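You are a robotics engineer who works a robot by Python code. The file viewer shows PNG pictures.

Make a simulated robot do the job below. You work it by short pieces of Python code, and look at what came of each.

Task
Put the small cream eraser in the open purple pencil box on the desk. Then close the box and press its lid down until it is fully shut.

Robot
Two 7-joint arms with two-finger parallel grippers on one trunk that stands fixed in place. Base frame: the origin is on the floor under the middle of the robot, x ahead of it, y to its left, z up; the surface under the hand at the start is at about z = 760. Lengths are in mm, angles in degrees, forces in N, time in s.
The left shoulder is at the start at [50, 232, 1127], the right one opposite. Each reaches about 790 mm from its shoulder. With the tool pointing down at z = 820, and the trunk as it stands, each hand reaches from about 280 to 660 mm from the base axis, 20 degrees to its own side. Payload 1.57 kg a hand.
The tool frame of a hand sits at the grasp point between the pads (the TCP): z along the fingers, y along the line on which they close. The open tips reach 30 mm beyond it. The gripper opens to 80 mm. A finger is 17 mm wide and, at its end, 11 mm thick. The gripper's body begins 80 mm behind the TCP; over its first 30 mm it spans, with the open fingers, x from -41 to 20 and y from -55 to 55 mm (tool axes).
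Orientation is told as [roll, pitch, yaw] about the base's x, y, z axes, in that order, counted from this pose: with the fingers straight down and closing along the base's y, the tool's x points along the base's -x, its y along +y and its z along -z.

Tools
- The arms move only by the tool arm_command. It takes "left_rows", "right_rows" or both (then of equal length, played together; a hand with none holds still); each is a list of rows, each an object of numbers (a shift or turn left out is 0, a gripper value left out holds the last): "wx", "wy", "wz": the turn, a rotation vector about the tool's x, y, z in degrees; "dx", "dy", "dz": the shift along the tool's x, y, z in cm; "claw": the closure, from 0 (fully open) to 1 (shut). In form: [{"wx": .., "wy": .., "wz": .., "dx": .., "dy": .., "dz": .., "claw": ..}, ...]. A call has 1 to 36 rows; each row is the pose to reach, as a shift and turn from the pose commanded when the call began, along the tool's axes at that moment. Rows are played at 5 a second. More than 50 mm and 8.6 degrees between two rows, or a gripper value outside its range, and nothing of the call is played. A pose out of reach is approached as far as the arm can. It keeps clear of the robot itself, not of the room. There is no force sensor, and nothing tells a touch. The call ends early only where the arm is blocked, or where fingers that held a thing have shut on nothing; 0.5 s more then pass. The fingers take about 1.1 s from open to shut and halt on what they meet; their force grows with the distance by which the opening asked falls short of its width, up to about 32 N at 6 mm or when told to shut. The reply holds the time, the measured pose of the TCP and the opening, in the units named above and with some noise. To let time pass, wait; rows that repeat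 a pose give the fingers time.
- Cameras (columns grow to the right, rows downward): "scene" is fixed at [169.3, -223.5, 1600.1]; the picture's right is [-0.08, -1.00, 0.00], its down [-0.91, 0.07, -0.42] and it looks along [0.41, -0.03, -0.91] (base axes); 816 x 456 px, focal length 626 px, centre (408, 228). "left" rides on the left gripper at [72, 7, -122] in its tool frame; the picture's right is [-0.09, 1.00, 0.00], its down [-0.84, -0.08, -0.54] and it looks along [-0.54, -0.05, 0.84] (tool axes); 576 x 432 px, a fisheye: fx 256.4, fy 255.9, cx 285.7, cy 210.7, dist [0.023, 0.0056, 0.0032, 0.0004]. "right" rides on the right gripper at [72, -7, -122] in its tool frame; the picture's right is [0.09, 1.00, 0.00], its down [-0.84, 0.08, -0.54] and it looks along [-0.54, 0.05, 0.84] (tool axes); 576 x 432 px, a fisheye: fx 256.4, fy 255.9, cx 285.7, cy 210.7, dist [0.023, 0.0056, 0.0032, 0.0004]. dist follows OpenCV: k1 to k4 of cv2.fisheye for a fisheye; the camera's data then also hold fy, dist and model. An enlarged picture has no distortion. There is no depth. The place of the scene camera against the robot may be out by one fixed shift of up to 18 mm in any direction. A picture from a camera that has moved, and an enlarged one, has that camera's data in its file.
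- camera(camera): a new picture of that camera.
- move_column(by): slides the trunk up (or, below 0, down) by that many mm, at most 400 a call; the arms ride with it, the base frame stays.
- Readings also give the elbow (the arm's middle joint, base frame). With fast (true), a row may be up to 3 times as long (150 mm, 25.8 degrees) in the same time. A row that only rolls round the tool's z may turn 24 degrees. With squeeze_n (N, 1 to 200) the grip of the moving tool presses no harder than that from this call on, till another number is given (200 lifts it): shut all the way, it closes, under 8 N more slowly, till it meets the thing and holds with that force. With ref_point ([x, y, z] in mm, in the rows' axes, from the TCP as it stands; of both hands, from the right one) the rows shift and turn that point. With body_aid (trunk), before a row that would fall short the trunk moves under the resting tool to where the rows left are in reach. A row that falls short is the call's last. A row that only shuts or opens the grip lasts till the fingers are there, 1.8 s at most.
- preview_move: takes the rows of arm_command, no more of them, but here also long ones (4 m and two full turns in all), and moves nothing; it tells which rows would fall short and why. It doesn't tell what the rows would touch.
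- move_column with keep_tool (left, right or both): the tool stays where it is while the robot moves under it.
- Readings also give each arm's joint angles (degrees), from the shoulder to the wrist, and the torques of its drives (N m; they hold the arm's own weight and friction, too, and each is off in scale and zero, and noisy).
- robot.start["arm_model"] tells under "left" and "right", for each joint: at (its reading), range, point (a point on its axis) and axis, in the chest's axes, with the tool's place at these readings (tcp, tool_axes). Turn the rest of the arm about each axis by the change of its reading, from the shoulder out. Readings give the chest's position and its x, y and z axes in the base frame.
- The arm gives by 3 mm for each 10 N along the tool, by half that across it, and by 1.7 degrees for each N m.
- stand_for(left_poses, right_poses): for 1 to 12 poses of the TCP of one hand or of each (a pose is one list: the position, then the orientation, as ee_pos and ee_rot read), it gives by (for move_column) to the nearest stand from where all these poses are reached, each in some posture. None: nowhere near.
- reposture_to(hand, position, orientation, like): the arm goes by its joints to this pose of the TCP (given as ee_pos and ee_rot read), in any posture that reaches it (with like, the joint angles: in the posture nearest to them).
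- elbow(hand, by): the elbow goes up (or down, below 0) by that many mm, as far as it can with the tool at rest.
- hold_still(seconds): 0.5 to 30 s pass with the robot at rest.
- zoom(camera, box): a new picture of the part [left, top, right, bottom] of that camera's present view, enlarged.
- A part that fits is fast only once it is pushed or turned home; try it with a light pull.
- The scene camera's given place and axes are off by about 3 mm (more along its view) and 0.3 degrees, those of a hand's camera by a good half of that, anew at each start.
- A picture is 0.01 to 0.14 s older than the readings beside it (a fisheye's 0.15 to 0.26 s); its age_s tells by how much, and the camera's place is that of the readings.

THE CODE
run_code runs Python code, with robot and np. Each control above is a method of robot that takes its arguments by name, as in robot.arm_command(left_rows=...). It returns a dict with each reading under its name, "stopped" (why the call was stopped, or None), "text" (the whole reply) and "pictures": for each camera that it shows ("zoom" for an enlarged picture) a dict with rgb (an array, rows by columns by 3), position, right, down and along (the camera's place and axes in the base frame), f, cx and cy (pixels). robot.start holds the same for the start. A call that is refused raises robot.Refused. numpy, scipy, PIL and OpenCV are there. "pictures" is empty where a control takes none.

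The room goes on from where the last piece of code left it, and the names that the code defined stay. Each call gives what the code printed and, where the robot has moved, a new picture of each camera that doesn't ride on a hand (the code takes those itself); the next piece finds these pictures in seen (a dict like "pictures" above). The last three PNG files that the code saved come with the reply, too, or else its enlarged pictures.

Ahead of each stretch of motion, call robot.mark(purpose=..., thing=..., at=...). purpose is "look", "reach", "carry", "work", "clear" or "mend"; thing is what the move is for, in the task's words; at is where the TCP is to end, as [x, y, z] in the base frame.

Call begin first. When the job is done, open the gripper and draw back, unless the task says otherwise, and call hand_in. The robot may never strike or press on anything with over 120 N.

Request:
begin()

```text
The code runs in /workdir/runs/start0.
time: 0.0
left_ee_pos: [406.2, -63.1, 1105.1]
left_ee_rot: [0.0, -0.1, 0.0]
left_gripper_width: 80.0
left_joint angles: [116.2, -2.2, -87.7, 69.4, -65.6, 99.9, -105.6]
left_joint torques: [9.18, 2.0, 7.57, -2.69, 0.15, 0.1, -0.2]
left_elbow: [311.9, 200.5, 1258.7]
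right_ee_pos: [341.4, -404.8, 1042.5]
right_ee_rot: [0.0, 0.0, 0.0]
right_gripper_width: 79.8
right_joint angles: [-2.5, 110.7, 13.2, 111.3, -66.9, 91.8, -155.5]
right_joint torques: [4.57, 11.49, 3.43, -2.02, -0.05, 0.07, -0.11]
right_elbow: [73.4, -504.0, 1233.7]
trunk travel left (down, up): [-296.0, 147.0]
chest position: [0.0, -0.1, 1127.5]
chest axes: [[1.0, 0.0, 0.0], [0.0, 1.0, 0.0], [0.0, 0.0, 1.0]]
at 0 s; pictures: scene
```

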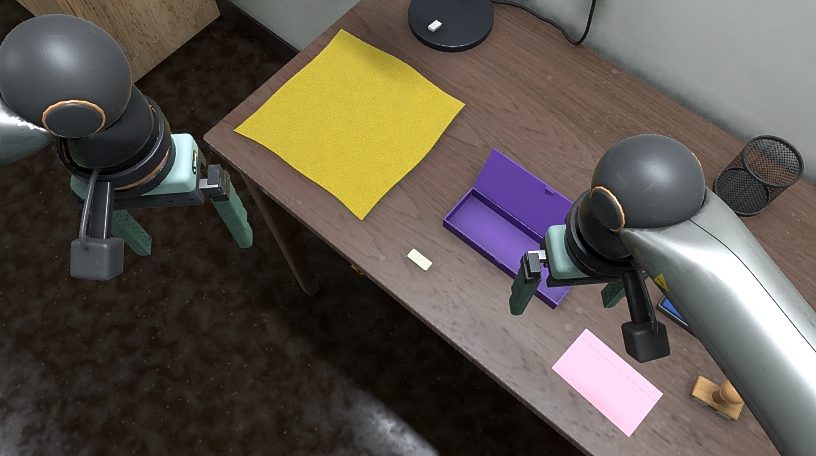

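```python
from PIL import Image
import json
print({k:v for k,v in robot.start.items() if k not in('pictures','text')})
s=robot.start['pictures']['scene']
print({k:v for k,v in s.items() if k!='rgb'})
r=robot.camera(camera='right'); print(r['text'])
pr=r['pictures']['right']; print({k:v for k,v in pr.items() if k!='rgb'})
Image.fromarray(pr['rgb']).resize((1152,864),Image.LANCZOS).save('r0.png')
l=robot.camera(camera='left'); pl=l['pictures']['left']
Image.fromarray(pl['rgb']).resize((1152,864),Image.LANCZOS).save('l0.png')
z=robot.zoom(camera='scene',box=[390,130,630,330]); pz=z['pictures']['zoom']
print({k:v for k,v in pz.items() if k!='rgb'}, pz['rgb'].shape)
Image.fromarray(pz['rgb']).save('z0.png')
```

```text
{'stopped': None, 'time': 0.0, 'left_ee_pos': [406.2, -63.1, 1105.1], 'left_ee_rot': [0.0, -0.1, 0.0], 'left_gripper_width': 80.0, 'left_joint angles': [116.2, -2.2, -87.7, 69.4, -65.6, 99.9, -105.6], 'left_joint torques': [9.18, 2.0, 7.57, -2.69, 0.15, 0.1, -0.2], 'left_elbow': [311.9, 200.5, 1258.7], 'right_ee_pos': [341.4, -404.8, 1042.5], 'right_ee_rot': [0.0, 0.0, 0.0], 'right_gripper_width': 79.8, 'right_joint angles': [-2.5, 110.7, 13.2, 111.3, -66.9, 91.8, -155.5], 'right_joint torques': [4.57, 11.49, 3.43, -2.02, -0.05, 0.07, -0.11], 'right_elbow': [73.4, -504.0, 1233.7], 'trunk travel left (down, up)': [-296.0, 147.0], 'chest position': [0.0, -0.1, 1127.5], 'chest axes': [[1.0, 0.0, 0.0], [0.0, 1.0, 0.0], [0.0, 0.0, 1.0]], 'arm_model': {'left': {'at': [116.23, -2.21, -87.7, 69.39, -65.63, 99.94, -105.62], 'range': [[-66.0, 170.0], [-23.0, 147.0], [-147.0, 147.0], [2.0, 144.0], [-164.0, 164.0], [-115.0, 115.0], [-172.0, 172.0]], 'point': [[50.0, 167.7, 0.0], [50.0, 232.1, 0.0], [129.2, 228.7, 39.0], [312.9, 200.8, 130.4], [354.4, 120.6, 154.4], [406.1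, -63.1, 187.9], [406.1, -63.2, 132.9]], 'axis': [[0.0, -1.0, 0.0], [-0.4419, 0.0, 0.897], [-0.8964, 0.0385, -0.4416], [0.4402, -0.0401, -0.897], [-0.2666, 0.9481, -0.1732], [0.9627, 0.2707, 0.0003], [-0.0004, 0.0005, 1.0]], 'slides': [False, False, False, False, False, False, False], 'tcp': [406.2, -63.2, -22.1], 'tool_axes': [[-1.0, -0.0015, -0.0004], [-0.0015, 1.0, -0.0005], [0.0004, -0.0005, -1.0]]}, 'right': {'at': [-2.46, 110.73, 13.17, 111.29, -66.94, 91.78, -155.53], 'range': [[-66.0, 170.0], [-23.0, 147.0], [-147.0, 147.0], [2.0, 144.0], [-164.0, 164.0], [-115.0, 115.0], [-172.0, 172.0]], 'point': [[50.0, -167.7, 0.0], [50.0, -232.1, 0.0], [51.3, -314.7, 31.2], [74.1, -505.9, 107.6], [164.5, -484.9, 118.3], [340.7, -404.5, 124.3], [340.7, -404.5, 69.3]], 'axis': [[0.0, -1.0, 0.0], [-0.9991, 0.0, 0.0428], [0.0152, -0.9352, 0.3537], [-0.1887, 0.3447, 0.9196], [0.9094, 0.4148, 0.0311], [-0.415, 0.9098, -0.0002], [0.0002, -0.0001, -1.0]], 'slides': [False, False, False, False, False, False, False], 'tcp': [340.7, -404.6, -85.7], 'tool_axes': [[-1.0, -0.0008, -0.0002], [-0.0008, 1.0, -0.0001], [0.0002, -0.0001, -1.0]]}}}
{'position': array([ 169.3, -223.5, 1600.1]), 'right': array([-0.0813, -0.9967,  0.    ]), 'down': array([-0.9062,  0.0739, -0.4164]), 'along': array([ 0.415 , -0.0339, -0.9092]), 'f': 626.4, 'cx': 408.0, 'cy': 228.0, 'age_s': 0.037}
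taken
{'position': array([ 269.8, -411.2, 1163.8]), 'right': array([-0.0918,  0.9958, -0.001 ]), 'down': array([0.8364, 0.0776, 0.5427]), 'along': array([ 0.5405,  0.0489, -0.8399]), 'f': 256.4, 'cx': 285.7, 'cy': 210.7, 'fy': 255.9, 'dist': array([0.023 , 0.0056, 0.0032, 0.0004]), 'model': 'fisheye', 'age_s': 0.192}
{'position': array([ 169.3, -223.5, 1600.1]), 'right': array([-0.0813, -0.9967,  0.    ]), 'down': array([-0.9062,  0.0739, -0.4164]), 'along': array([ 0.415 , -0.0339, -0.9092]), 'f': 1428.2, 'cx': 175.4, 'cy': 223.4, 'age_s': 0.037} (456, 816, 3)
at 0 s; pictures: r0.png, l0.png, z0.png
```

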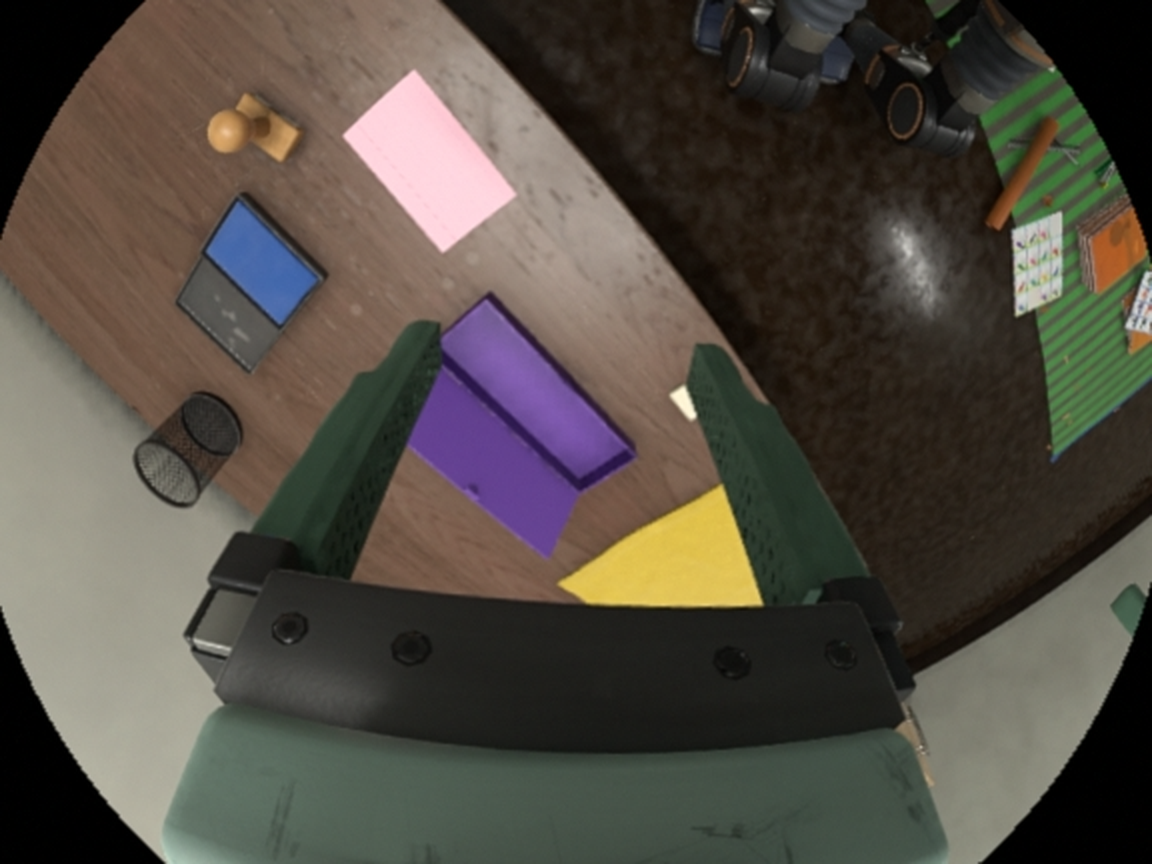

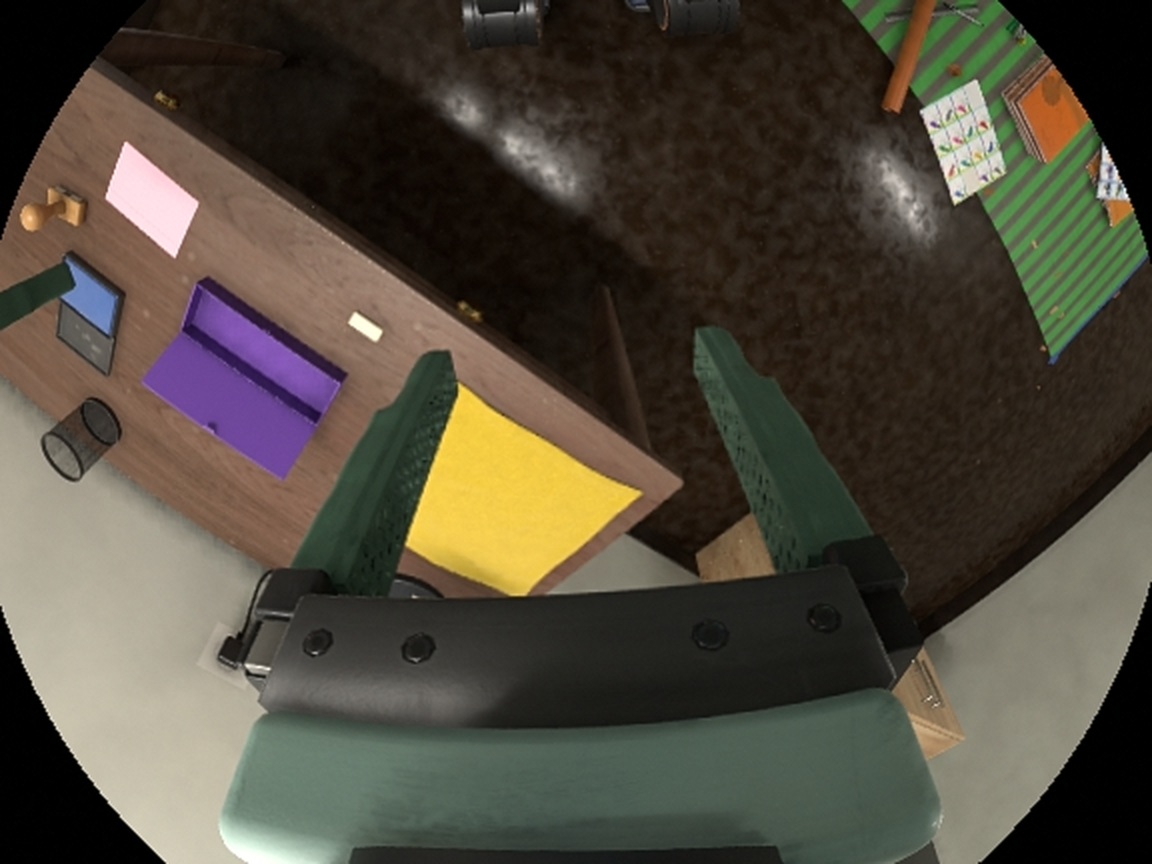

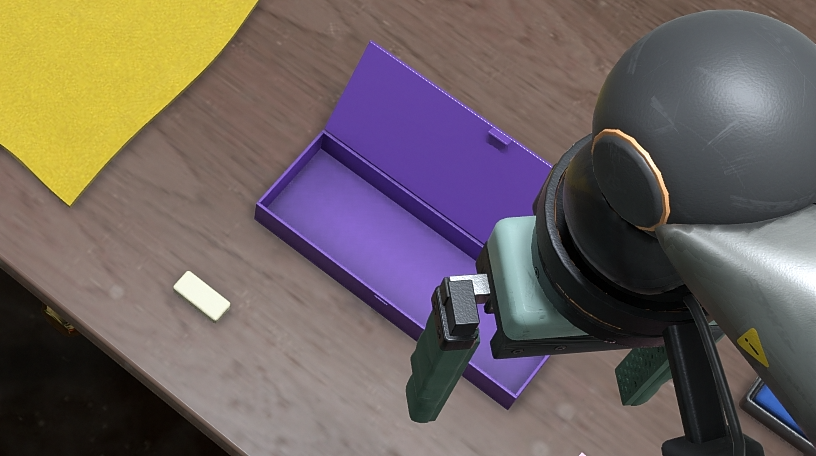

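```python
import cv2
def zoom(cam,box,name=None):
    p=robot.zoom(camera=cam,box=box)['pictures']['zoom']
    if name: Image.fromarray(p['rgb']).save(name)
    return p
def ray(p,u,v):
    if p.get('model')=='fisheye':
        K=np.array([[p['f'],0,p['cx']],[0,p['fy'],p['cy']],[0,0,1.]])
        x,y=cv2.fisheye.undistortPoints(np.array([[[u,v]]],float),K,np.array(p['dist'],float))[0,0]
    else:
        x=(u-p['cx'])/p['f']; y=(v-p['cy'])/p.get('fy',p['f'])
    d=x*np.array(p['right'])+y*np.array(p['down'])+np.array(p['along'])
    return np.array(p['position'],float), d/np.linalg.norm(d)
def onz(p,u,v,z):
    o,d=ray(p,u,v); return o+d*(z-o[2])/d[2]
def tri(*obs):
    A=np.zeros((3,3));b=np.zeros(3);R=[]
    for p,u,v in obs:
        o,d=ray(p,u,v);M=np.eye(3)-np.outer(d,d);A+=M;b+=M@o;R.append((o,M))
    X=np.linalg.solve(A,b)
    return X.round(1),[round(float(np.linalg.norm(M@(X-o))),1) for o,M in R]
def proj(p,X):
    X=np.atleast_2d(np.array(X,float))-p['position']
    c=np.stack([X@p['right'],X@p['down'],X@p['along']],1)
    if p.get('model')=='fisheye':
        K=np.array([[p['f'],0,p['cx']],[0,p['fy'],p['cy']],[0,0,1.]])
        return cv2.fisheye.projectPoints(c[None],np.zeros(3),np.zeros(3),K,np.array(p['dist'],float))[0][0]
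    return np.stack([p['cx']+p['f']*c[:,0]/c[:,2],p['cy']+p.get('fy',p['f'])*c[:,1]/c[:,2]],1)
zl=zoom('left',[60,125,220,245],'zl.png'); print({k:v for k,v in zl.items() if k!='rgb'}, zl['rgb'].shape)
zr=zoom('right',[180,135,380,285],'zr.png'); print({k:v for k,v in zr.items() if k!='rgb'})
zs=zoom('scene',[400,140,600,252],'zs.png'); print({k:v for k,v in zs.items() if k!='rgb'})
for n,p in (('zl',zl),('zr',zr)):
    Image.fromarray(p['rgb']).resize((1152,864),Image.LANCZOS).save(n+'.png')
```

```text
{'position': array([ 334.4,  -54.9, 1227.4]), 'right': array([ 9.120e-02,  9.958e-01, -4.000e-04]), 'down': array([ 0.8361, -0.0764,  0.5433]), 'along': array([ 0.541 , -0.0499, -0.8395]), 'f': 599.3, 'cx': 733.0, 'cy': 373.7, 'age_s': 0.199} (576, 576, 3)
{'position': array([ 269.8, -411.2, 1163.8]), 'right': array([-0.0918,  0.9958, -0.001 ]), 'down': array([0.8364, 0.0776, 0.5427]), 'along': array([ 0.5405,  0.0489, -0.8399]), 'f': 682.8, 'cx': 306.0, 'cy': 290.0, 'age_s': 0.192}
{'position': array([ 169.3, -223.5, 1600.1]), 'right': array([-0.0813, -0.9967,  0.    ]), 'down': array([-0.9062,  0.0739, -0.4164]), 'along': array([ 0.415 , -0.0339, -0.9092]), 'f': 2550.4, 'cx': 33.4, 'cy': 358.3, 'age_s': 0.037}
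at 0 s; pictures: zs.png, zl.png, zr.png
```

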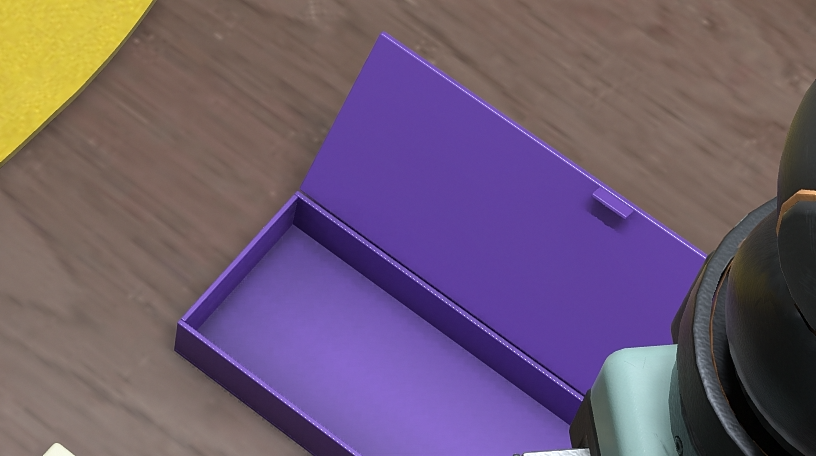

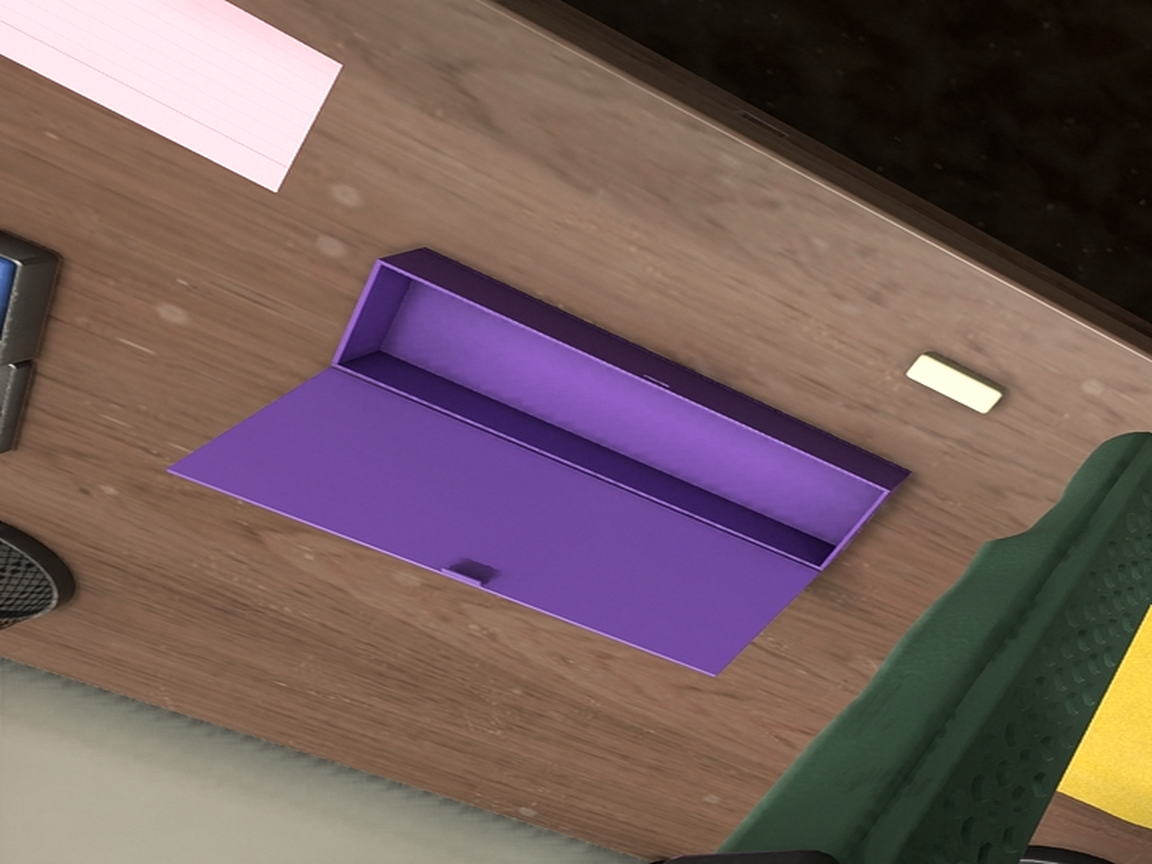

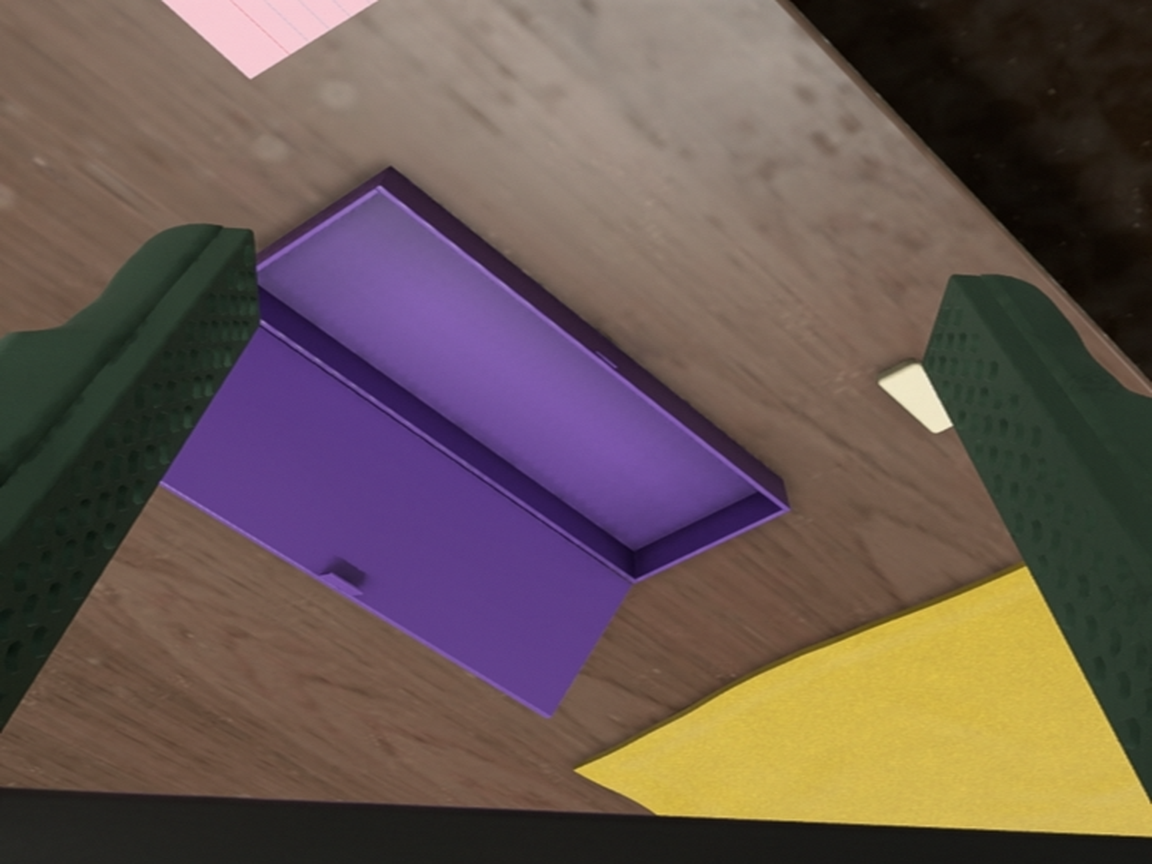

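```python
L=lambda u,v:(zl,(u+.5)/2-.5,(v+.5)/1.5-.5)
Rr=lambda u,v:(zr,(u+.5)/2-.5,(v+.5)/1.5-.5)
print(zr['rgb'].shape)
pts={
'FL top':[L(889,491),Rr(790,510),(zs,178,322)],
'BL top':[L(822,569),Rr(635,582),(zs,298,192)],
'FR top':[L(379,260),Rr(380,186)],
'FR bot':[L(425,247),Rr(390,166),(pz,509,409)],
'FL bot':[L(912,471),Rr(786,482),(zs,175,350)],
'lid L':[L(718,676),Rr(551,717),(zs,383,33)],
'pink1':[L(277,192),Rr(251,78),(s,586,329)],
'er':[L(906,374),Rr(878,382),(pz,231,302)],
'er2':[L(985,414),Rr(935,434),(pz,189,270)],
}
for k,o in pts.items():
    print(k,tri(*o[:2]), tri(*o) , tri(o[0],o[-1]), tri(o[1],o[-1]) if len(o)>2 else '')
```

```text
(576, 576, 3)
FL top (array([ 554.9, -322.3,  777.1]), [0.2, 0.2]) (array([ 554.1, -316.5,  778.7]), [4.4, 6.0, 9.8]) (array([ 539.8, -303.6,  808.9]), [0.2, 0.2]) (array([ 574. , -312.8,  744.9]), [4.4, 4.4])
BL top (array([ 605. , -372.3,  775.8]), [0.2, 0.2]) (array([ 603.1, -365.9,  778.4]), [3.7, 6.6, 9.9]) (array([ 588.1, -351.6,  805.2]), [0.8, 0.8]) (array([ 623.7, -365.5,  748.1]), [6.0, 6.0])
FR top (array([ 412.9, -467.7,  772.6]), [1.1, 1.1]) (array([ 412.9, -467.7,  772.6]), [1.1, 1.1]) (array([ 412.9, -467.7,  772.6]), [1.1, 1.1]) 
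FR bot (array([ 412.6, -468. ,  748.5]), [0.9, 0.9]) (array([ 411.7, -459.1,  755.3]), [2.7, 8.1, 10.1]) (array([ 407.9, -443.4,  777.1]), [0.9, 0.9]) (array([ 451.5, -483.6,  627.9]), [1.4, 1.4])
FL bot (array([ 554.4, -321.3,  754.3]), [0.2, 0.2]) (array([ 553.7, -315.9,  755.8]), [4.0, 5.6, 9.1]) (array([ 540.1, -303.8,  785.3]), [0.2, 0.2]) (array([ 572.7, -312.4,  722.4]), [4.1, 4.1])
lid L (array([ 633.2, -399.1,  839.2]), [0.5, 0.5]) (array([ 630. , -392.5,  842. ]), [2.9, 6.9, 9.4]) (array([ 616.2, -378.8,  861.9]), [0.9, 0.9]) (array([ 644.6, -393. ,  824.3]), [7.1, 7.1])
pink1 (array([ 381.7, -509.5,  747.2]), [1.3, 1.3]) (array([ 380.5, -497.9,  757.1]), [2.5, 9.2, 10.5]) (array([ 378.4, -481.5,  776.5]), [1.7, 1.7]) (array([ 445.6, -566.8,  501.9]), [0.2, 0.2])
er (array([ 493.4, -300.2,  759.5]), [0.5, 0.5]) (array([ 493.8, -294.7,  760.6]), [4.7, 5.6, 9.5]) (array([ 482.6, -282.9,  792.9]), [0.1, 0.1]) (array([ 512.5, -289. ,  720.7]), [1.7, 1.7])
er2 (array([ 519. , -274.9,  760.1]), [0.6, 0.6]) (array([ 519. , -269.8,  760.7]), [4.6, 5.0, 9.0]) (array([ 506. , -259.3,  793.5]), [0.4, 0.4]) (array([ 535.2, -263.4,  728.5]), [2.6, 2.6])
at 0 s; pictures: none, as the robot has not moved
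```

```python
ze=zoom('scene',[352,222,488,298],'ze.png')
zf=zoom('scene',[496,240,632,316],'zf.png')
zg=zoom('scene',[110,180,270,270],'zg.png')
```

```text
at 0 s; pictures: ze.png, zf.png, zg.png
```

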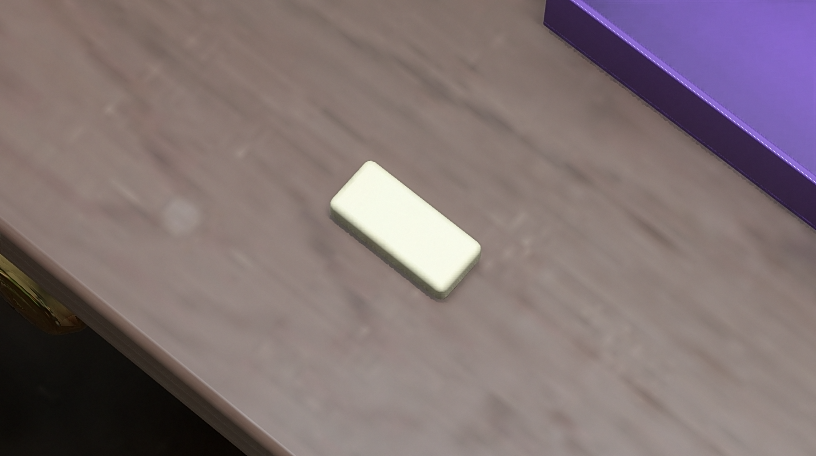

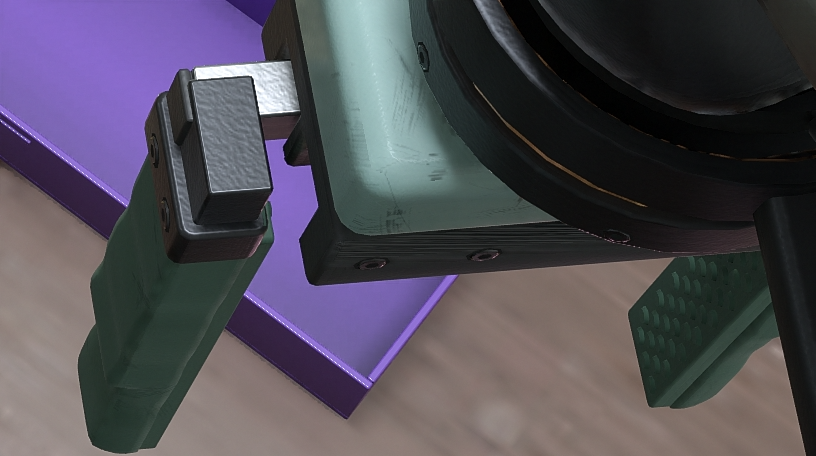

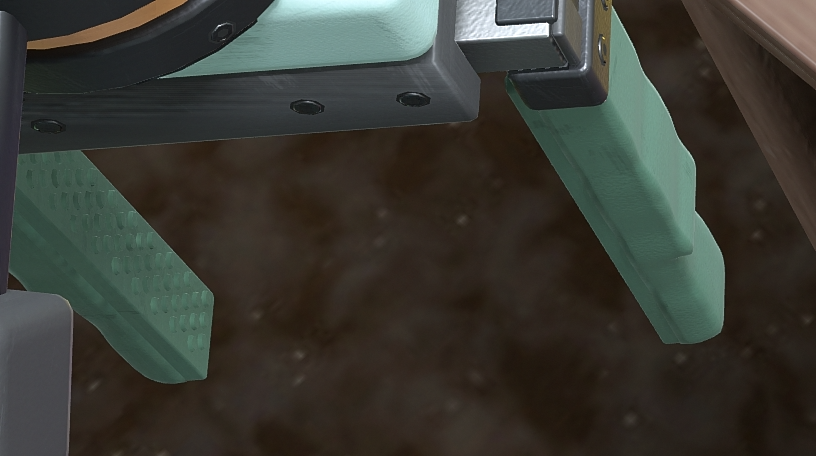

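```python
from scipy.optimize import least_squares
from scipy.spatial.transform import Rotation as Rot
R0=np.diag([-1.,1,-1])
def Rof(rpy): return Rot.from_euler('xyz',rpy,degrees=True).as_matrix()@R0
print(proj(zf,[[349.5,-444.7,1012],[332.5,-444.7,1012],[332.5,-364.7,1012]]))
print(proj(zg,[[414.7,-23.1,1075.2],[397.7,-23.1,1075.2],[397.7,-103.1,1075.2]]))
print(proj(zr,[[332.5,-444.7,1012],[332.5,-364.7,1012],[349.5,-444.7,1012],[349.5,-364.7,1012]])*[2,1.5])
print(proj(pl,[[397.7,-103.1,1075.2],[397.7,-23.1,1075.2],[414.7,-103.1,1075.2],[414.7,-23.1,1075.2]])*2)
zl2=zoom('left',[200,150,380,230],'zl2.png')
zr2=zoom('right',[200,140,380,220],'zr2.png')
for n,p in (('zl2',zl2),('zr2',zr2)):
    Image.fromarray(p['rgb']).resize((1152,1152),Image.LANCZOS).save(n+'.png')
print(proj(zr2,[[332.5,-444.7,1012],[332.5,-364.7,1012],[349.5,-444.7,1012],[349.5,-364.7,1012]])*2)
print(proj(zl2,[[397.7,-103.1,1075.2],[397.7,-23.1,1075.2],[414.7,-103.1,1075.2],[414.7,-23.1,1075.2]])*2)
```

```text
[[725.80220553 325.43123516]
 [748.82166983 424.95962685]
 [260.97977188 463.77289521]]
[[294.10132301 304.18623626]
 [286.65454177 391.45217103]
 [738.105389   357.70558178]]
[[278.92316802 226.38002364]
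 [951.6113112  270.21696651]
 [284.4241758  323.93027277]
 [921.22821106 363.22906672]]
[[443.42368864 342.38771046]
 [687.92045704 321.56021385]
 [453.58176835 387.03561529]
 [687.18579907 368.19020388]]
[[170.92270635 460.56449947]
 [928.43576038 526.38411551]
 [177.11738251 607.03274113]
 [894.22139936 666.03848741]]
[[148.88927644 464.46939966]
 [907.59514992 399.39249991]
 [183.7361757  604.18945736]
 [902.12598053 545.92911469]]
at 0 s; pictures: zl2.png, zr2.png
```

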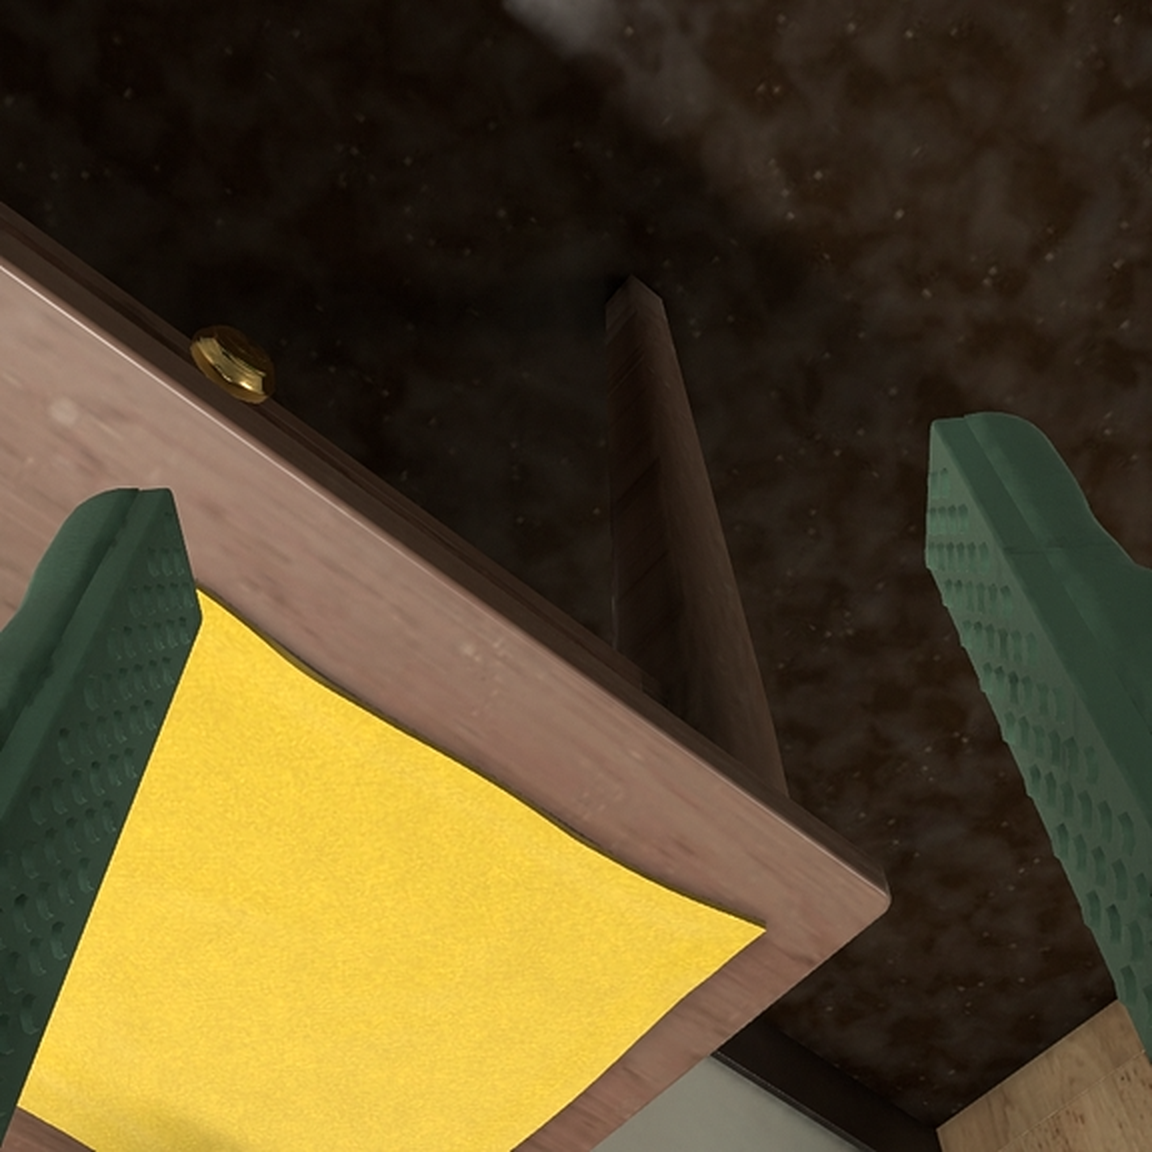

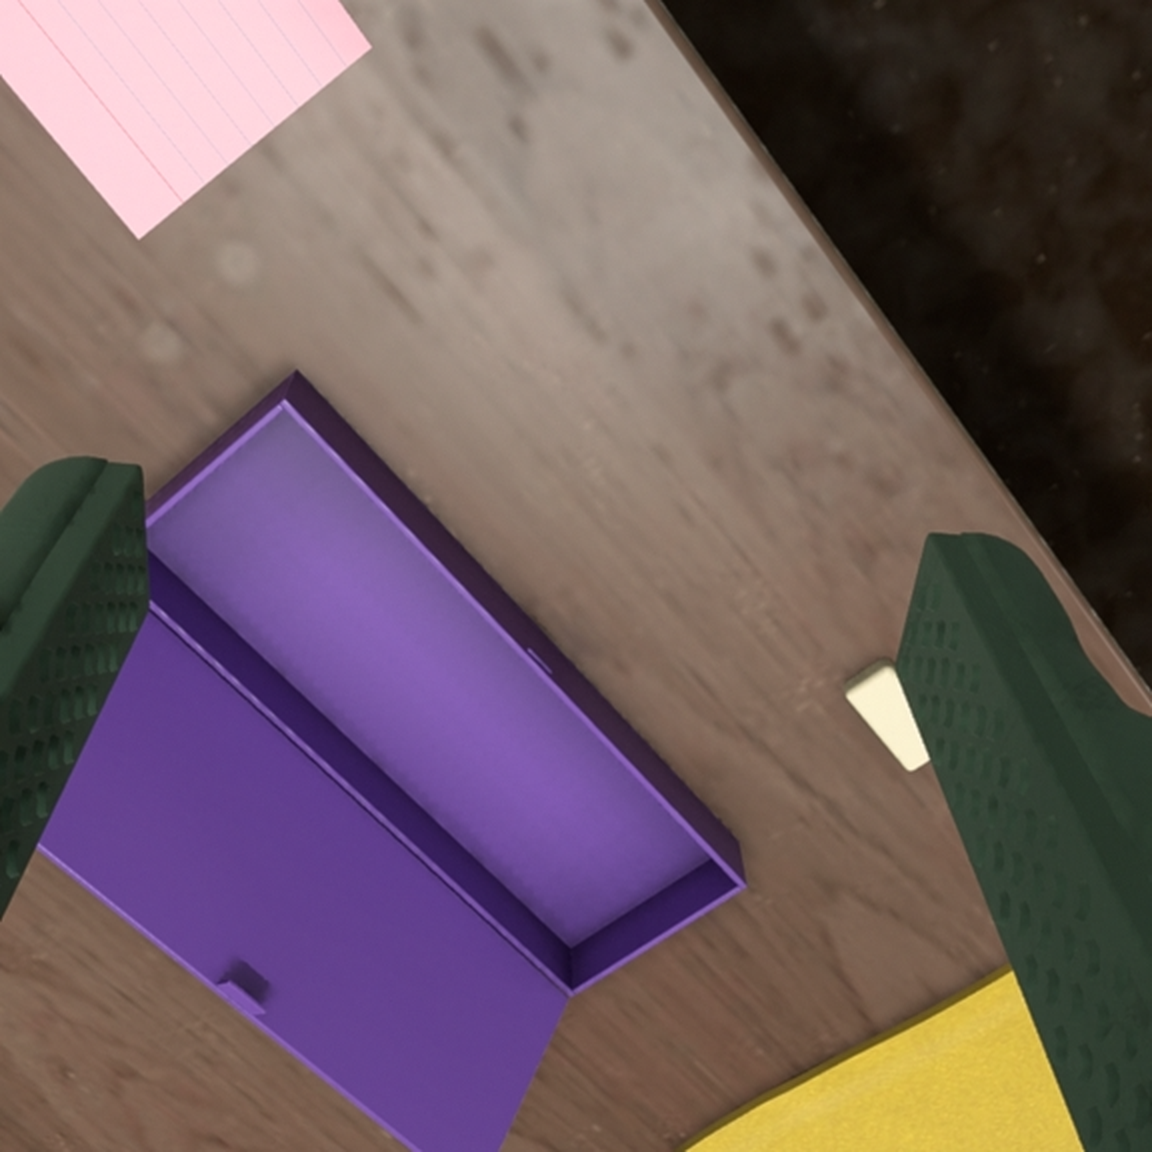

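```python
H=lambda p,u,v:(p,(u+.5)/2-.5,(v+.5)/2-.5)
camname={}
def reg(n,*ps):
    for p in ps: camname[id(p)]=n
reg('s',s,pz,zs,ze,zf,zg); reg('l',pl,zl,zl2); reg('r',pr,zr,zr2)
def corr(p,c):
    q=dict(p); A=np.stack([p['right'],p['down'],p['along']],1)
    q['position']=p['position']+A@c[:3]
    B=A@Rot.from_rotvec(np.radians(c[3:])).as_matrix()
    q['right'],q['down'],q['along']=B.T
    return q
P0=dict(zt=752,bx=484,by=-395,ba=45.5,bl=203,bw=72,bh=24,la=122,ll=73,ex=500,ey=-282,ea=45,el=37,ew=17,eh=9,fw=8,fg=40.5,fl=30,
        p1x=381,p1y=-509,p2x=330,p2y=-450,s1x=383,s1y=-477,s2x=410,s2y=-500)
for n in 'slr':
    for i in range(6): P0[n+str(i)]=0.
def boxpt(P,a,b,z):
    t=np.radians(P['ba']);u=np.array([np.cos(t),np.sin(t),0]);w=np.array([np.sin(t),-np.cos(t),0])
    return np.array([P['bx'],P['by'],P['zt']])+u*a+w*b+np.array([0,0,z])
def lidpt(P,a,r):
    t=np.radians(P['la']);return boxpt(P,a,P['bw']-r*np.cos(t),P['bh']+r*np.sin(t))
def erpt(P,a,b,z=1):
    t=np.radians(P['ea']);u=np.array([np.cos(t),np.sin(t),0]);w=np.array([np.sin(t),-np.cos(t),0])
    return np.array([P['ex'],P['ey'],P['zt']+z*P['eh']])+u*a*P['el']/2+w*b*P['ew']/2
TR=np.array([341.1,-404.7,1042.2]);TL=np.array([406.2,-63.15,1105.2])
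fin=lambda T,a,b:(lambda P:T+np.array([a*P['fw'],b*P['fg'],-P['fl']]))
OBS=[
(lambda P:boxpt(P,P['bl']/2,0,P['bh']),[L(889,491),Rr(790,510),(zs,178,322)]),
(lambda P:boxpt(P,P['bl']/2,P['bw'],P['bh']),[L(822,570),Rr(635,582),(zs,298,192)]),
(lambda P:boxpt(P,-P['bl']/2,0,P['bh']),[L(379,260),Rr(380,185),(zf,367,391)]),
(lambda P:boxpt(P,-P['bl']/2,P['bw'],P['bh']),[L(331,364)]),
(lambda P:boxpt(P,-P['bl']/2,0,0),[L(425,247),Rr(390,166),(zf,347,419)]),
(lambda P:boxpt(P,P['bl']/2,0,0),[L(912,471),Rr(786,482),(zs,175,350)]),
(lambda P:lidpt(P,P['bl']/2,P['ll']),[L(718,676),Rr(551,717),(zs,383,33)]),
(lambda P:lidpt(P,-P['bl']/2,P['ll']),[L(167,469)]),
(lambda P:erpt(P,-1,1),[L(905,374),Rr(877,382),(ze,483,247)]),
(lambda P:erpt(P,1,1),[L(985,415),Rr(935,434),(ze,370,159)]),
(lambda P:erpt(P,1,-1),[L(1003,393),(ze,328,205)]),
(lambda P:erpt(P,-1,-1),[L(923,353),(ze,442,295)]),
(lambda P:np.array([P['p1x'],P['p1y'],P['zt']+.3]),[L(277,192),H(zr2,139,240),(s,586,328.5)]),
(lambda P:np.array([P['p2x'],P['p2y'],P['zt']+.3]),[L(342,66),H(zr2,372,47),(s,552.5,368)]),
(lambda P:np.array([P['s1x'],P['s1y'],P['zt']]),[L(345,195),H(zr2,236,262)]),
(lambda P:np.array([P['s2x'],P['s2y'],P['zt']]),[L(331,245),H(zr2,161,342),(zf,500,414)]),
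(fin(TR,1,-1),[(zf,629,314),H(zr2,150,605)]),
(fin(TR,-1,-1),[(zf,648,407),H(zr2,141,465)]),
(fin(TR,-1,1),[(zf,156,448),H(zr2,929,533)]),
(fin(TR,1,1),[H(zr2,895,668)]),
(fin(TL,1,1),[(zg,213,294),H(zl2,925,558)]),
(fin(TL,-1,1),[(zg,207,378),H(zl2,932,421)]),
(fin(TL,-1,-1),[(zg,665,343),H(zl2,170,488)]),
(fin(TL,1,-1),[H(zl2,203,620)]),
]
PRI={'fl':(30,.7),'fg':(40,1),'fw':(8.2,.7)}
for i in range(3):
    PRI['s%d'%i]=(0,12);PRI['s%d'%(i+3)]=(0,.3)
    for n in 'lr': PRI[n+str(i)]=(0,2);PRI[n+str(i+3)]=(0,.2)
def fit(P0,OBS,verbose=True):
    keys=list(P0)
    def res(x):
        P=dict(zip(keys,x));r=[];cache={}
        for f,obs in OBS:
            X=f(P)
            for p,u,v in obs:
                if id(p) not in cache:
                    n=camname[id(p)];cache[id(p)]=corr(p,np.array([P[n+str(i)] for i in range(6)]))
                sg=max(.6,p['f']/2000)
                r+=list((proj(cache[id(p)],X)[0]-[u,v])/sg)
        r+=[(P[k]-m)/sd for k,(m,sd) in PRI.items()]
        return np.array(r)
    o=least_squares(res,[P0[k] for k in keys])
    sd=np.sqrt(np.diag(np.linalg.pinv(o.jac.T@o.jac)))
    if verbose:
        print('rms',np.sqrt(np.mean(o.fun**2)),'max',abs(o.fun).max())
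        print(', '.join('%s %.2f±%.2f'%t for t in zip(keys,o.x,sd)))
    return dict(zip(keys,o.x)),o
P,o=fit(P0,OBS)
```

```text
rms 0.7484161271631947 max 3.9695460689967117
zt 760.68±1.67, bx 477.96±0.72, by -393.22±0.64, ba 45.01±0.08, bl 199.65±0.46, bw 69.22±0.38, bh 23.17±0.40, la 120.96±0.52, ll 72.96±0.37, ex 495.23±0.74, ey -283.32±0.54, ea 44.89±0.45, el 35.60±0.30, ew 15.94±0.33, eh 6.20±0.65, fw 8.10±0.05, fg 40.77±0.13, fl 29.86±0.63, p1x 377.52±0.59, p1y -503.61±0.89, p2x 327.70±0.55, p2y -446.52±0.70, s1x 380.96±0.60, s1y -479.41±0.83, s2x 403.92±0.63, s2y -499.45±0.87, s0 12.62±1.35, s1 1.50±1.24, s2 -4.55±0.70, s3 -0.02±0.11, s4 0.24±0.12, s5 -0.06±0.04, l0 -1.51±0.27, l1 -1.20±0.45, l2 -2.49±0.73, l3 0.11±0.10, l4 -0.27±0.08, l5 -0.00±0.05, r0 1.49±0.43, r1 -0.37±0.48, r2 2.95±0.71, r3 0.01±0.12, r4 0.00±0.14, r5 -0.03±0.06
at 0 s; pictures: none, as the robot has not moved
```

```python
cmd={'p':TR.copy(),'R':Rof([0,0,0])}
def rows_of(poses):
    rows=[]
    for p,R,c in poses:
        d=cmd['R'].T@(np.array(p)-cmd['p'])/10
        w=np.degrees(Rot.from_matrix(cmd['R'].T@R).as_rotvec())
        r=dict(dx=d[0],dy=d[1],dz=d[2],wx=w[0],wy=w[1],wz=w[2])
        r={k:round(float(v),4) for k,v in r.items()}
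        if c is not None: r['claw']=float(c)
        rows.append(r)
    return rows
log=[]
def play(poses,**kw):
    r=robot.arm_command(right_rows=rows_of(poses),**kw)
    cmd['p']=np.array(poses[-1][0],float);cmd['R']=poses[-1][1]
    log.append(r)
    print('stopped',r['stopped'],'t',r['time'],'cmd',cmd['p'].round(1))
    for k in r:
        if k.startswith('right') or k=='chest position': print(' ',k,r[k])
    if r['stopped']: print(r['text'])
    return r
ss=lambda t:t*t*(3-2*t)
def slerp(Ra,Rb,t): return Ra@Rot.from_rotvec(Rot.from_matrix(Ra.T@Rb).as_rotvec()*t).as_matrix()
def bez(C,t):
    C=[np.array(c,float) for c in C]
    while len(C)>1: C=[a*(1-t)+b*t for a,b in zip(C,C[1:])]
    return C[0]
def curve(C,Ra,Rb,n,c0=None,c1=None):
    T=np.linspace(0,1,400);Q=np.array([bez(C,t) for t in T]);S=np.r_[0,np.cumsum(np.linalg.norm(np.diff(Q,axis=0),axis=1))]
    out=[]
    for i in range(1,n+1):
        e=ss(i/n);t=np.interp(e*S[-1],S,T)
        out.append((bez(C,t),slerp(Ra,Rb,e),None if c1 is None else c0+(c1-c0)*e))
    return out
Rg=Rof([0,0,-45])
hov=np.array([P['ex'],P['ey'],P['zt']+30+40])
path=curve([cmd['p'],hov+[0,0,110],hov],cmd['R'],Rg,13,0,.3)
print(robot.preview_move(right_rows=rows_of(path))['text'])
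seq=[(hov,Rg,None),(hov-[0,0,40],Rg,None),(boxpt(P,20,35,90),Rg,None),(boxpt(P,20,35,34),Rg,None),(boxpt(P,0,50,135),Rg,None),(boxpt(P,0,125,135),Rg,None),(boxpt(P,0,125,103),Rg,None)]
print(robot.preview_move(right_rows=rows_of(seq))['text'])
```

```text
every row is in reach
right hand would fall short: row 1, 2, 3, 4, 6, 7 (row 1: joint 1, 2 at its end (1 is at the shoulder); short by 4.0 mm and 0.0 degrees; another posture of the arm reaches the last pose; with body_aid the robot looks for a place from which the rows are in reach)
at 0 s; pictures: scene
```

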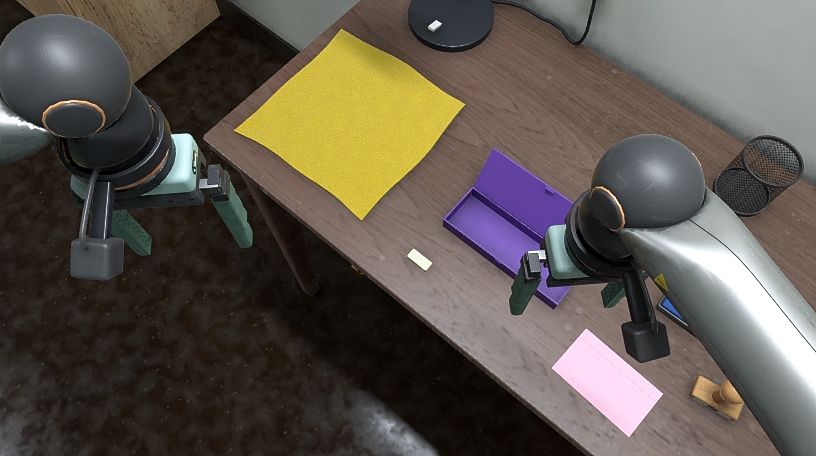

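```python
AM=robot.start['arm_model']['right']
def fk(q,cz=1127.5):
    R=np.eye(3);t=np.zeros(3);pts=[]
    for i in range(7):
        p=np.array(AM['point'][i]);a=np.array(AM['axis'][i]);a=a/np.linalg.norm(a)
        pts.append(R@p+t+[0,0,cz])
        Ri=Rot.from_rotvec(a*np.radians(q[i]-AM['at'][i])).as_matrix()
        t=t+R@(p-Ri@p);R=R@Ri
    return R@np.array(AM['tcp'])+t+[0,0,cz],R@np.array(AM['tool_axes']).T,np.array(pts)
rng=np.array(AM['range'])
def ik(p,R,q0,ez=None,cz=1127.5):
    def f(q):
        a,B,pts=fk(q,cz)
        r=list(a-p)+list(300*Rot.from_matrix(B.T@R).as_rotvec())+list(.002*(q-q0))
        if ez is not None: r.append(.05*(pts[3][2]-ez))
        return r
    o=least_squares(f,np.clip(q0,rng[:,0]+1,rng[:,1]-1),bounds=(rng[:,0],rng[:,1]))
    return o.x,np.linalg.norm(o.fun[:6])
qs=np.array(AM['at'])
for ez in (1200,1150,1100,1050,1000,950):
    for q0 in (qs,np.array([50,50,60,80,-60,90,-110.])):
        q,e=ik(hov,Rg,q0,ez);print(ez,q.round(0),round(e,1),fk(q)[2][3].round(0))
print(robot.preview_move(right_rows=rows_of(path+seq[1:]))['text'])
print(robot.stand_for(right_poses=[list(map(float,p))+[0,0,-45] for p,_,_ in seq])['text'])
```

```text
1200 [ -66.  147.   31.   85.  -59.   50. -105.] 2.8 [ 288. -384. 1215.]
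1200 [ 111.   36. -142.   84.  -65.   54. -103.] 0.0 [ 286. -394. 1200.]
1150 [ -66.  147.   31.   85.  -59.   50. -105.] 2.8 [ 288. -384. 1215.]
1150 [  98.   44. -120.   84.  -81.   67.  -98.] 0.0 [ 272. -425. 1150.]
1100 [ -66.  147.   31.   85.  -59.   50. -105.] 2.8 [ 288. -384. 1215.]
1100 [ 83.  48. -96.  84. -94.  78. -98.] 0.0 [ 261. -436. 1100.]
1050 [ -66.  147.   31.   85.  -59.   50. -105.] 2.8 [ 288. -384. 1215.]
1050 [  67.   47.  -72.   84. -105.   89. -100.] 0.0 [ 252. -433. 1050.]
1000 [ -66.  147.   31.   85.  -59.   50. -105.] 2.8 [ 288. -384. 1215.]
1000 [  54.   41.  -50.   84. -118.  100. -104.] 0.0 [ 244. -414. 1000.]
950 [ -66.  147.   31.   85.  -59.   50. -105.] 2.8 [ 288. -384. 1215.]
950 [  43.   30.  -28.   84. -136.  111. -113.] 0.0 [ 239. -373.  950.]
right hand would fall short: row 14, 15, 16, 18, 19 (row 14: joint 1, 2 at its end (1 is at the shoulder); short by 41.0 mm and 0.0 degrees; another posture of the arm reaches the last pose; with body_aid the robot looks for a place from which the rows are in reach)
by: None
at 0 s; pictures: scene
```

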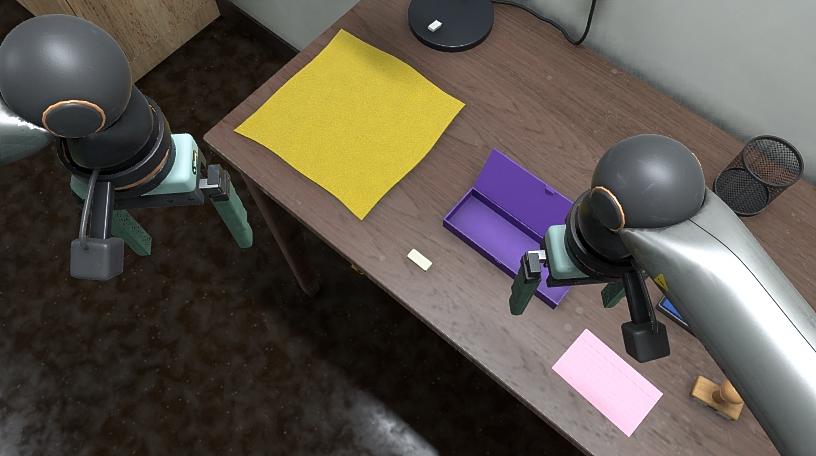

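```python
hov=np.array([P['ex'],P['ey'],P['zt']+30+65])
for ez in (1100,1060,1020):
    q,e=ik(hov,Rg,np.array([70,47,-75,84,-100,88,-100.]),ez);print(ez,q.round(0))
    for t in np.linspace(0,1,9):
        a,B,pts=fk(qs+(q-qs)*t);print('   ',a.round(0),Rot.from_matrix(B@R0.T).as_euler('xyz',degrees=True).round(0),pts[3].round(0))
for a in (0,-20,-40,-60,-80):
  for b in (120,125):
    p=boxpt(P,a,b,103);q,e=ik(p,Rg,np.array([70,47,-75,60,-100,88,-100.]),1070)
    print(a,b,p.round(0),q.round(0),round(e,2),np.linalg.norm(fk(q)[2][5]-fk(q)[2][1]).round(1),robot.stand_for(right_poses=[list(map(float,p))+[0,0,-45]])['text'])
```

```text
1100 [ 83.  48. -91.  86. -94.  83. -98.]
    [ 341. -405. 1042.] [-0. -0.  0.] [  74. -506. 1235.]
    [ 343. -431. 1012.] [  6.  -0. -14.] [  60. -519. 1196.]
    [ 351. -439.  974.] [ 11.   2. -25.] [  61. -526. 1155.]
    [ 366. -428.  934.] [ 14.   6. -32.] [  77. -526. 1117.]
    [ 387. -402.  899.] [ 14.  10. -37.] [ 104. -519. 1087.]
    [ 412. -367.  873.] [ 13.  13. -40.] [ 140. -507. 1069.]
    [ 438. -331.  856.] [  9.  12. -42.] [ 181. -489. 1065.]
    [ 466. -301.  850.] [  5.   8. -44.] [ 222. -466. 1076.]
    [ 495. -283.  856.] [ -0.  -0. -45.] [ 258. -439. 1100.]
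1060 [  70.   47.  -72.   86. -104.   92.  -99.]
    [ 341. -405. 1042.] [-0. -0.  0.] [  74. -506. 1235.]
    [ 344. -433. 1015.] [  4.  -1. -13.] [  62. -519. 1195.]
    [ 351. -446.  979.] [  8.   1. -24.] [  63. -526. 1154.]
    [ 364. -441.  941.] [ 11.   4. -32.] [  77. -526. 1115.]
    [ 385. -421.  906.] [ 11.   8. -37.] [ 101. -519. 1082.]
    [ 409. -390.  878.] [ 10.  10. -41.] [ 135. -506. 1059.]
    [ 437. -354.  860.] [  7.  10. -43.] [ 174. -488. 1047.]
    [ 465. -316.  852.] [  4.   6. -44.] [ 214. -464. 1047.]
    [ 495. -283.  856.] [  0.   0. -45.] [ 253. -435. 1060.]
1020 [  59.   43.  -54.   86. -114.  101. -102.]
    [ 341. -405. 1042.] [-0. -0.  0.] [  74. -506. 1235.]
    [ 345. -435. 1017.] [  3.  -1. -12.] [  64. -520. 1193.]
    [ 352. -451.  983.] [  7.   0. -23.] [  65. -526. 1150.]
    [ 365. -451.  946.] [  9.   3. -31.] [  78. -525. 1108.]
    [ 384. -435.  910.] [  9.   5. -36.] [ 101. -517. 1072.]
    [ 408. -407.  881.] [  8.   7. -40.] [ 133. -502. 1043.]
    [ 436. -370.  861.] [  6.   7. -43.] [ 170. -481. 1024.]
    [ 466. -327.  853.] [  3.   5. -44.] [ 210. -454. 1016.]
    [ 495. -283.  856.] [  0.   0. -45.] [ 249. -421. 1020.]
0 120 [ 563. -478.  864.] [  73.   36.  -47.   29. -125.   93. -149.] 0.0 571.4 by: None
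0 125 [ 566. -482.  864.] [  73.   32.  -29.   23. -143.   94. -154.] 0.0 576.1 by: None
-20 120 [ 549. -492.  864.] [  73.   42.  -54.   35. -117.   93. -147.] 0.0 565.1 by: None
-20 125 [ 552. -496.  864.] [  73.   39.  -49.   30. -123.   93. -150.] 0.0 569.8 by: None
-40 120 [ 535. -506.  864.] [  72.   46.  -57.   39. -113.   92. -146.] 0.0 559.4 by: None
-40 125 [ 538. -510.  864.] [  72.   44.  -54.   35. -116.   93. -148.] 0.0 564.2 by: None
-60 120 [ 520. -520.  864.] [  71.   50.  -58.   43. -111.   92. -146.] 0.0 554.5 by: None
-60 125 [ 524. -524.  864.] [  71.   48.  -56.   39. -113.   92. -148.] 0.0 559.3 by: None
-80 120 [ 506. -535.  864.] [  69.   53.  -58.   45. -110.   92. -147.] 0.0 550.2 by: 0.0
-80 125 [ 510. -538.  864.] [  70.   52.  -56.   42. -111.   92. -149.] 0.0 555.0 by: None
at 0 s; pictures: scene
```

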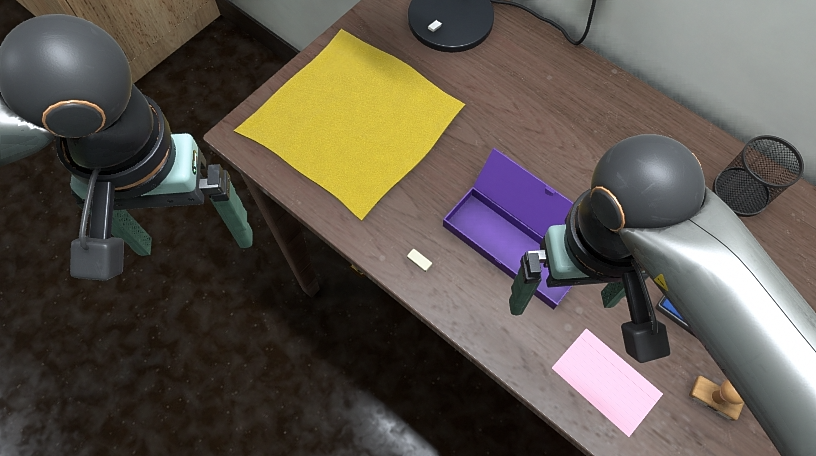

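```python
q,e=ik(hov,Rg,np.array([70,47,-75,84,-100,88,-100.]),1070)
robot.mark(purpose='reach',thing='small cream eraser',at=[round(float(v),1) for v in hov])
r=robot.reposture_to(hand='right',position=[float(v) for v in hov],orientation=[0,0,-45],like=[float(v) for v in q])
print(r['text'])
cmd['p']=hov.copy();cmd['R']=Rg
import time
c=robot.camera(camera='right');pr1=c['pictures']['right']
Image.fromarray(pr1['rgb']).resize((1152,864),Image.LANCZOS).save('r1.png')
zr3=zoom('right',[190,110,390,310]);Image.fromarray(zr3['rgb']).resize((1152,1152),Image.LANCZOS).save('zr3.png')
reg('r',pr1,zr3)
C=lambda p:corr(p,np.array([P[camname[id(p)]+str(i)] for i in range(6)]))
print((proj(C(zr3),[erpt(P,a,b) for a in(-1,1) for b in (-1,1)])+.5)*2-.5)
```

```text
time: 3.1
left_ee_pos: [406.0, -63.2, 1105.1]
left_ee_rot: [0.0, -0.1, 0.0]
left_gripper_width: 80.0
left_joint angles: [116.2, -2.2, -87.7, 69.5, -65.7, 99.9, -105.6]
left_joint torques: [8.57, 2.62, 7.76, -2.34, 0.11, 0.06, -0.21]
left_elbow: [311.9, 200.5, 1258.7]
right_ee_pos: [495.5, -282.6, 856.3]
right_ee_rot: [-0.1, -0.2, -44.8]
right_gripper_width: 79.8
right_joint angles: [72.6, 47.5, -75.8, 85.6, -101.8, 90.3, -98.5]
right_joint torques: [8.98, 3.22, 3.79, 1.4, -0.16, -0.06, -0.07]
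right_elbow: [253.3, -436.8, 1068.4]
trunk travel left (down, up): [-296.0, 147.0]
chest position: [0.3, 0.9, 1127.7]
chest axes: [[1.0, 0.0, 0.0001], [0.0, 1.0, 0.0], [-0.0001, 0.0, 1.0]]
[[429.00426259 189.32425153]
 [424.48949156 285.95599039]
 [652.84828704 210.77349533]
 [639.59033636 305.76956532]]
at 3 s; pictures: scene, r1.png, zr3.png
```

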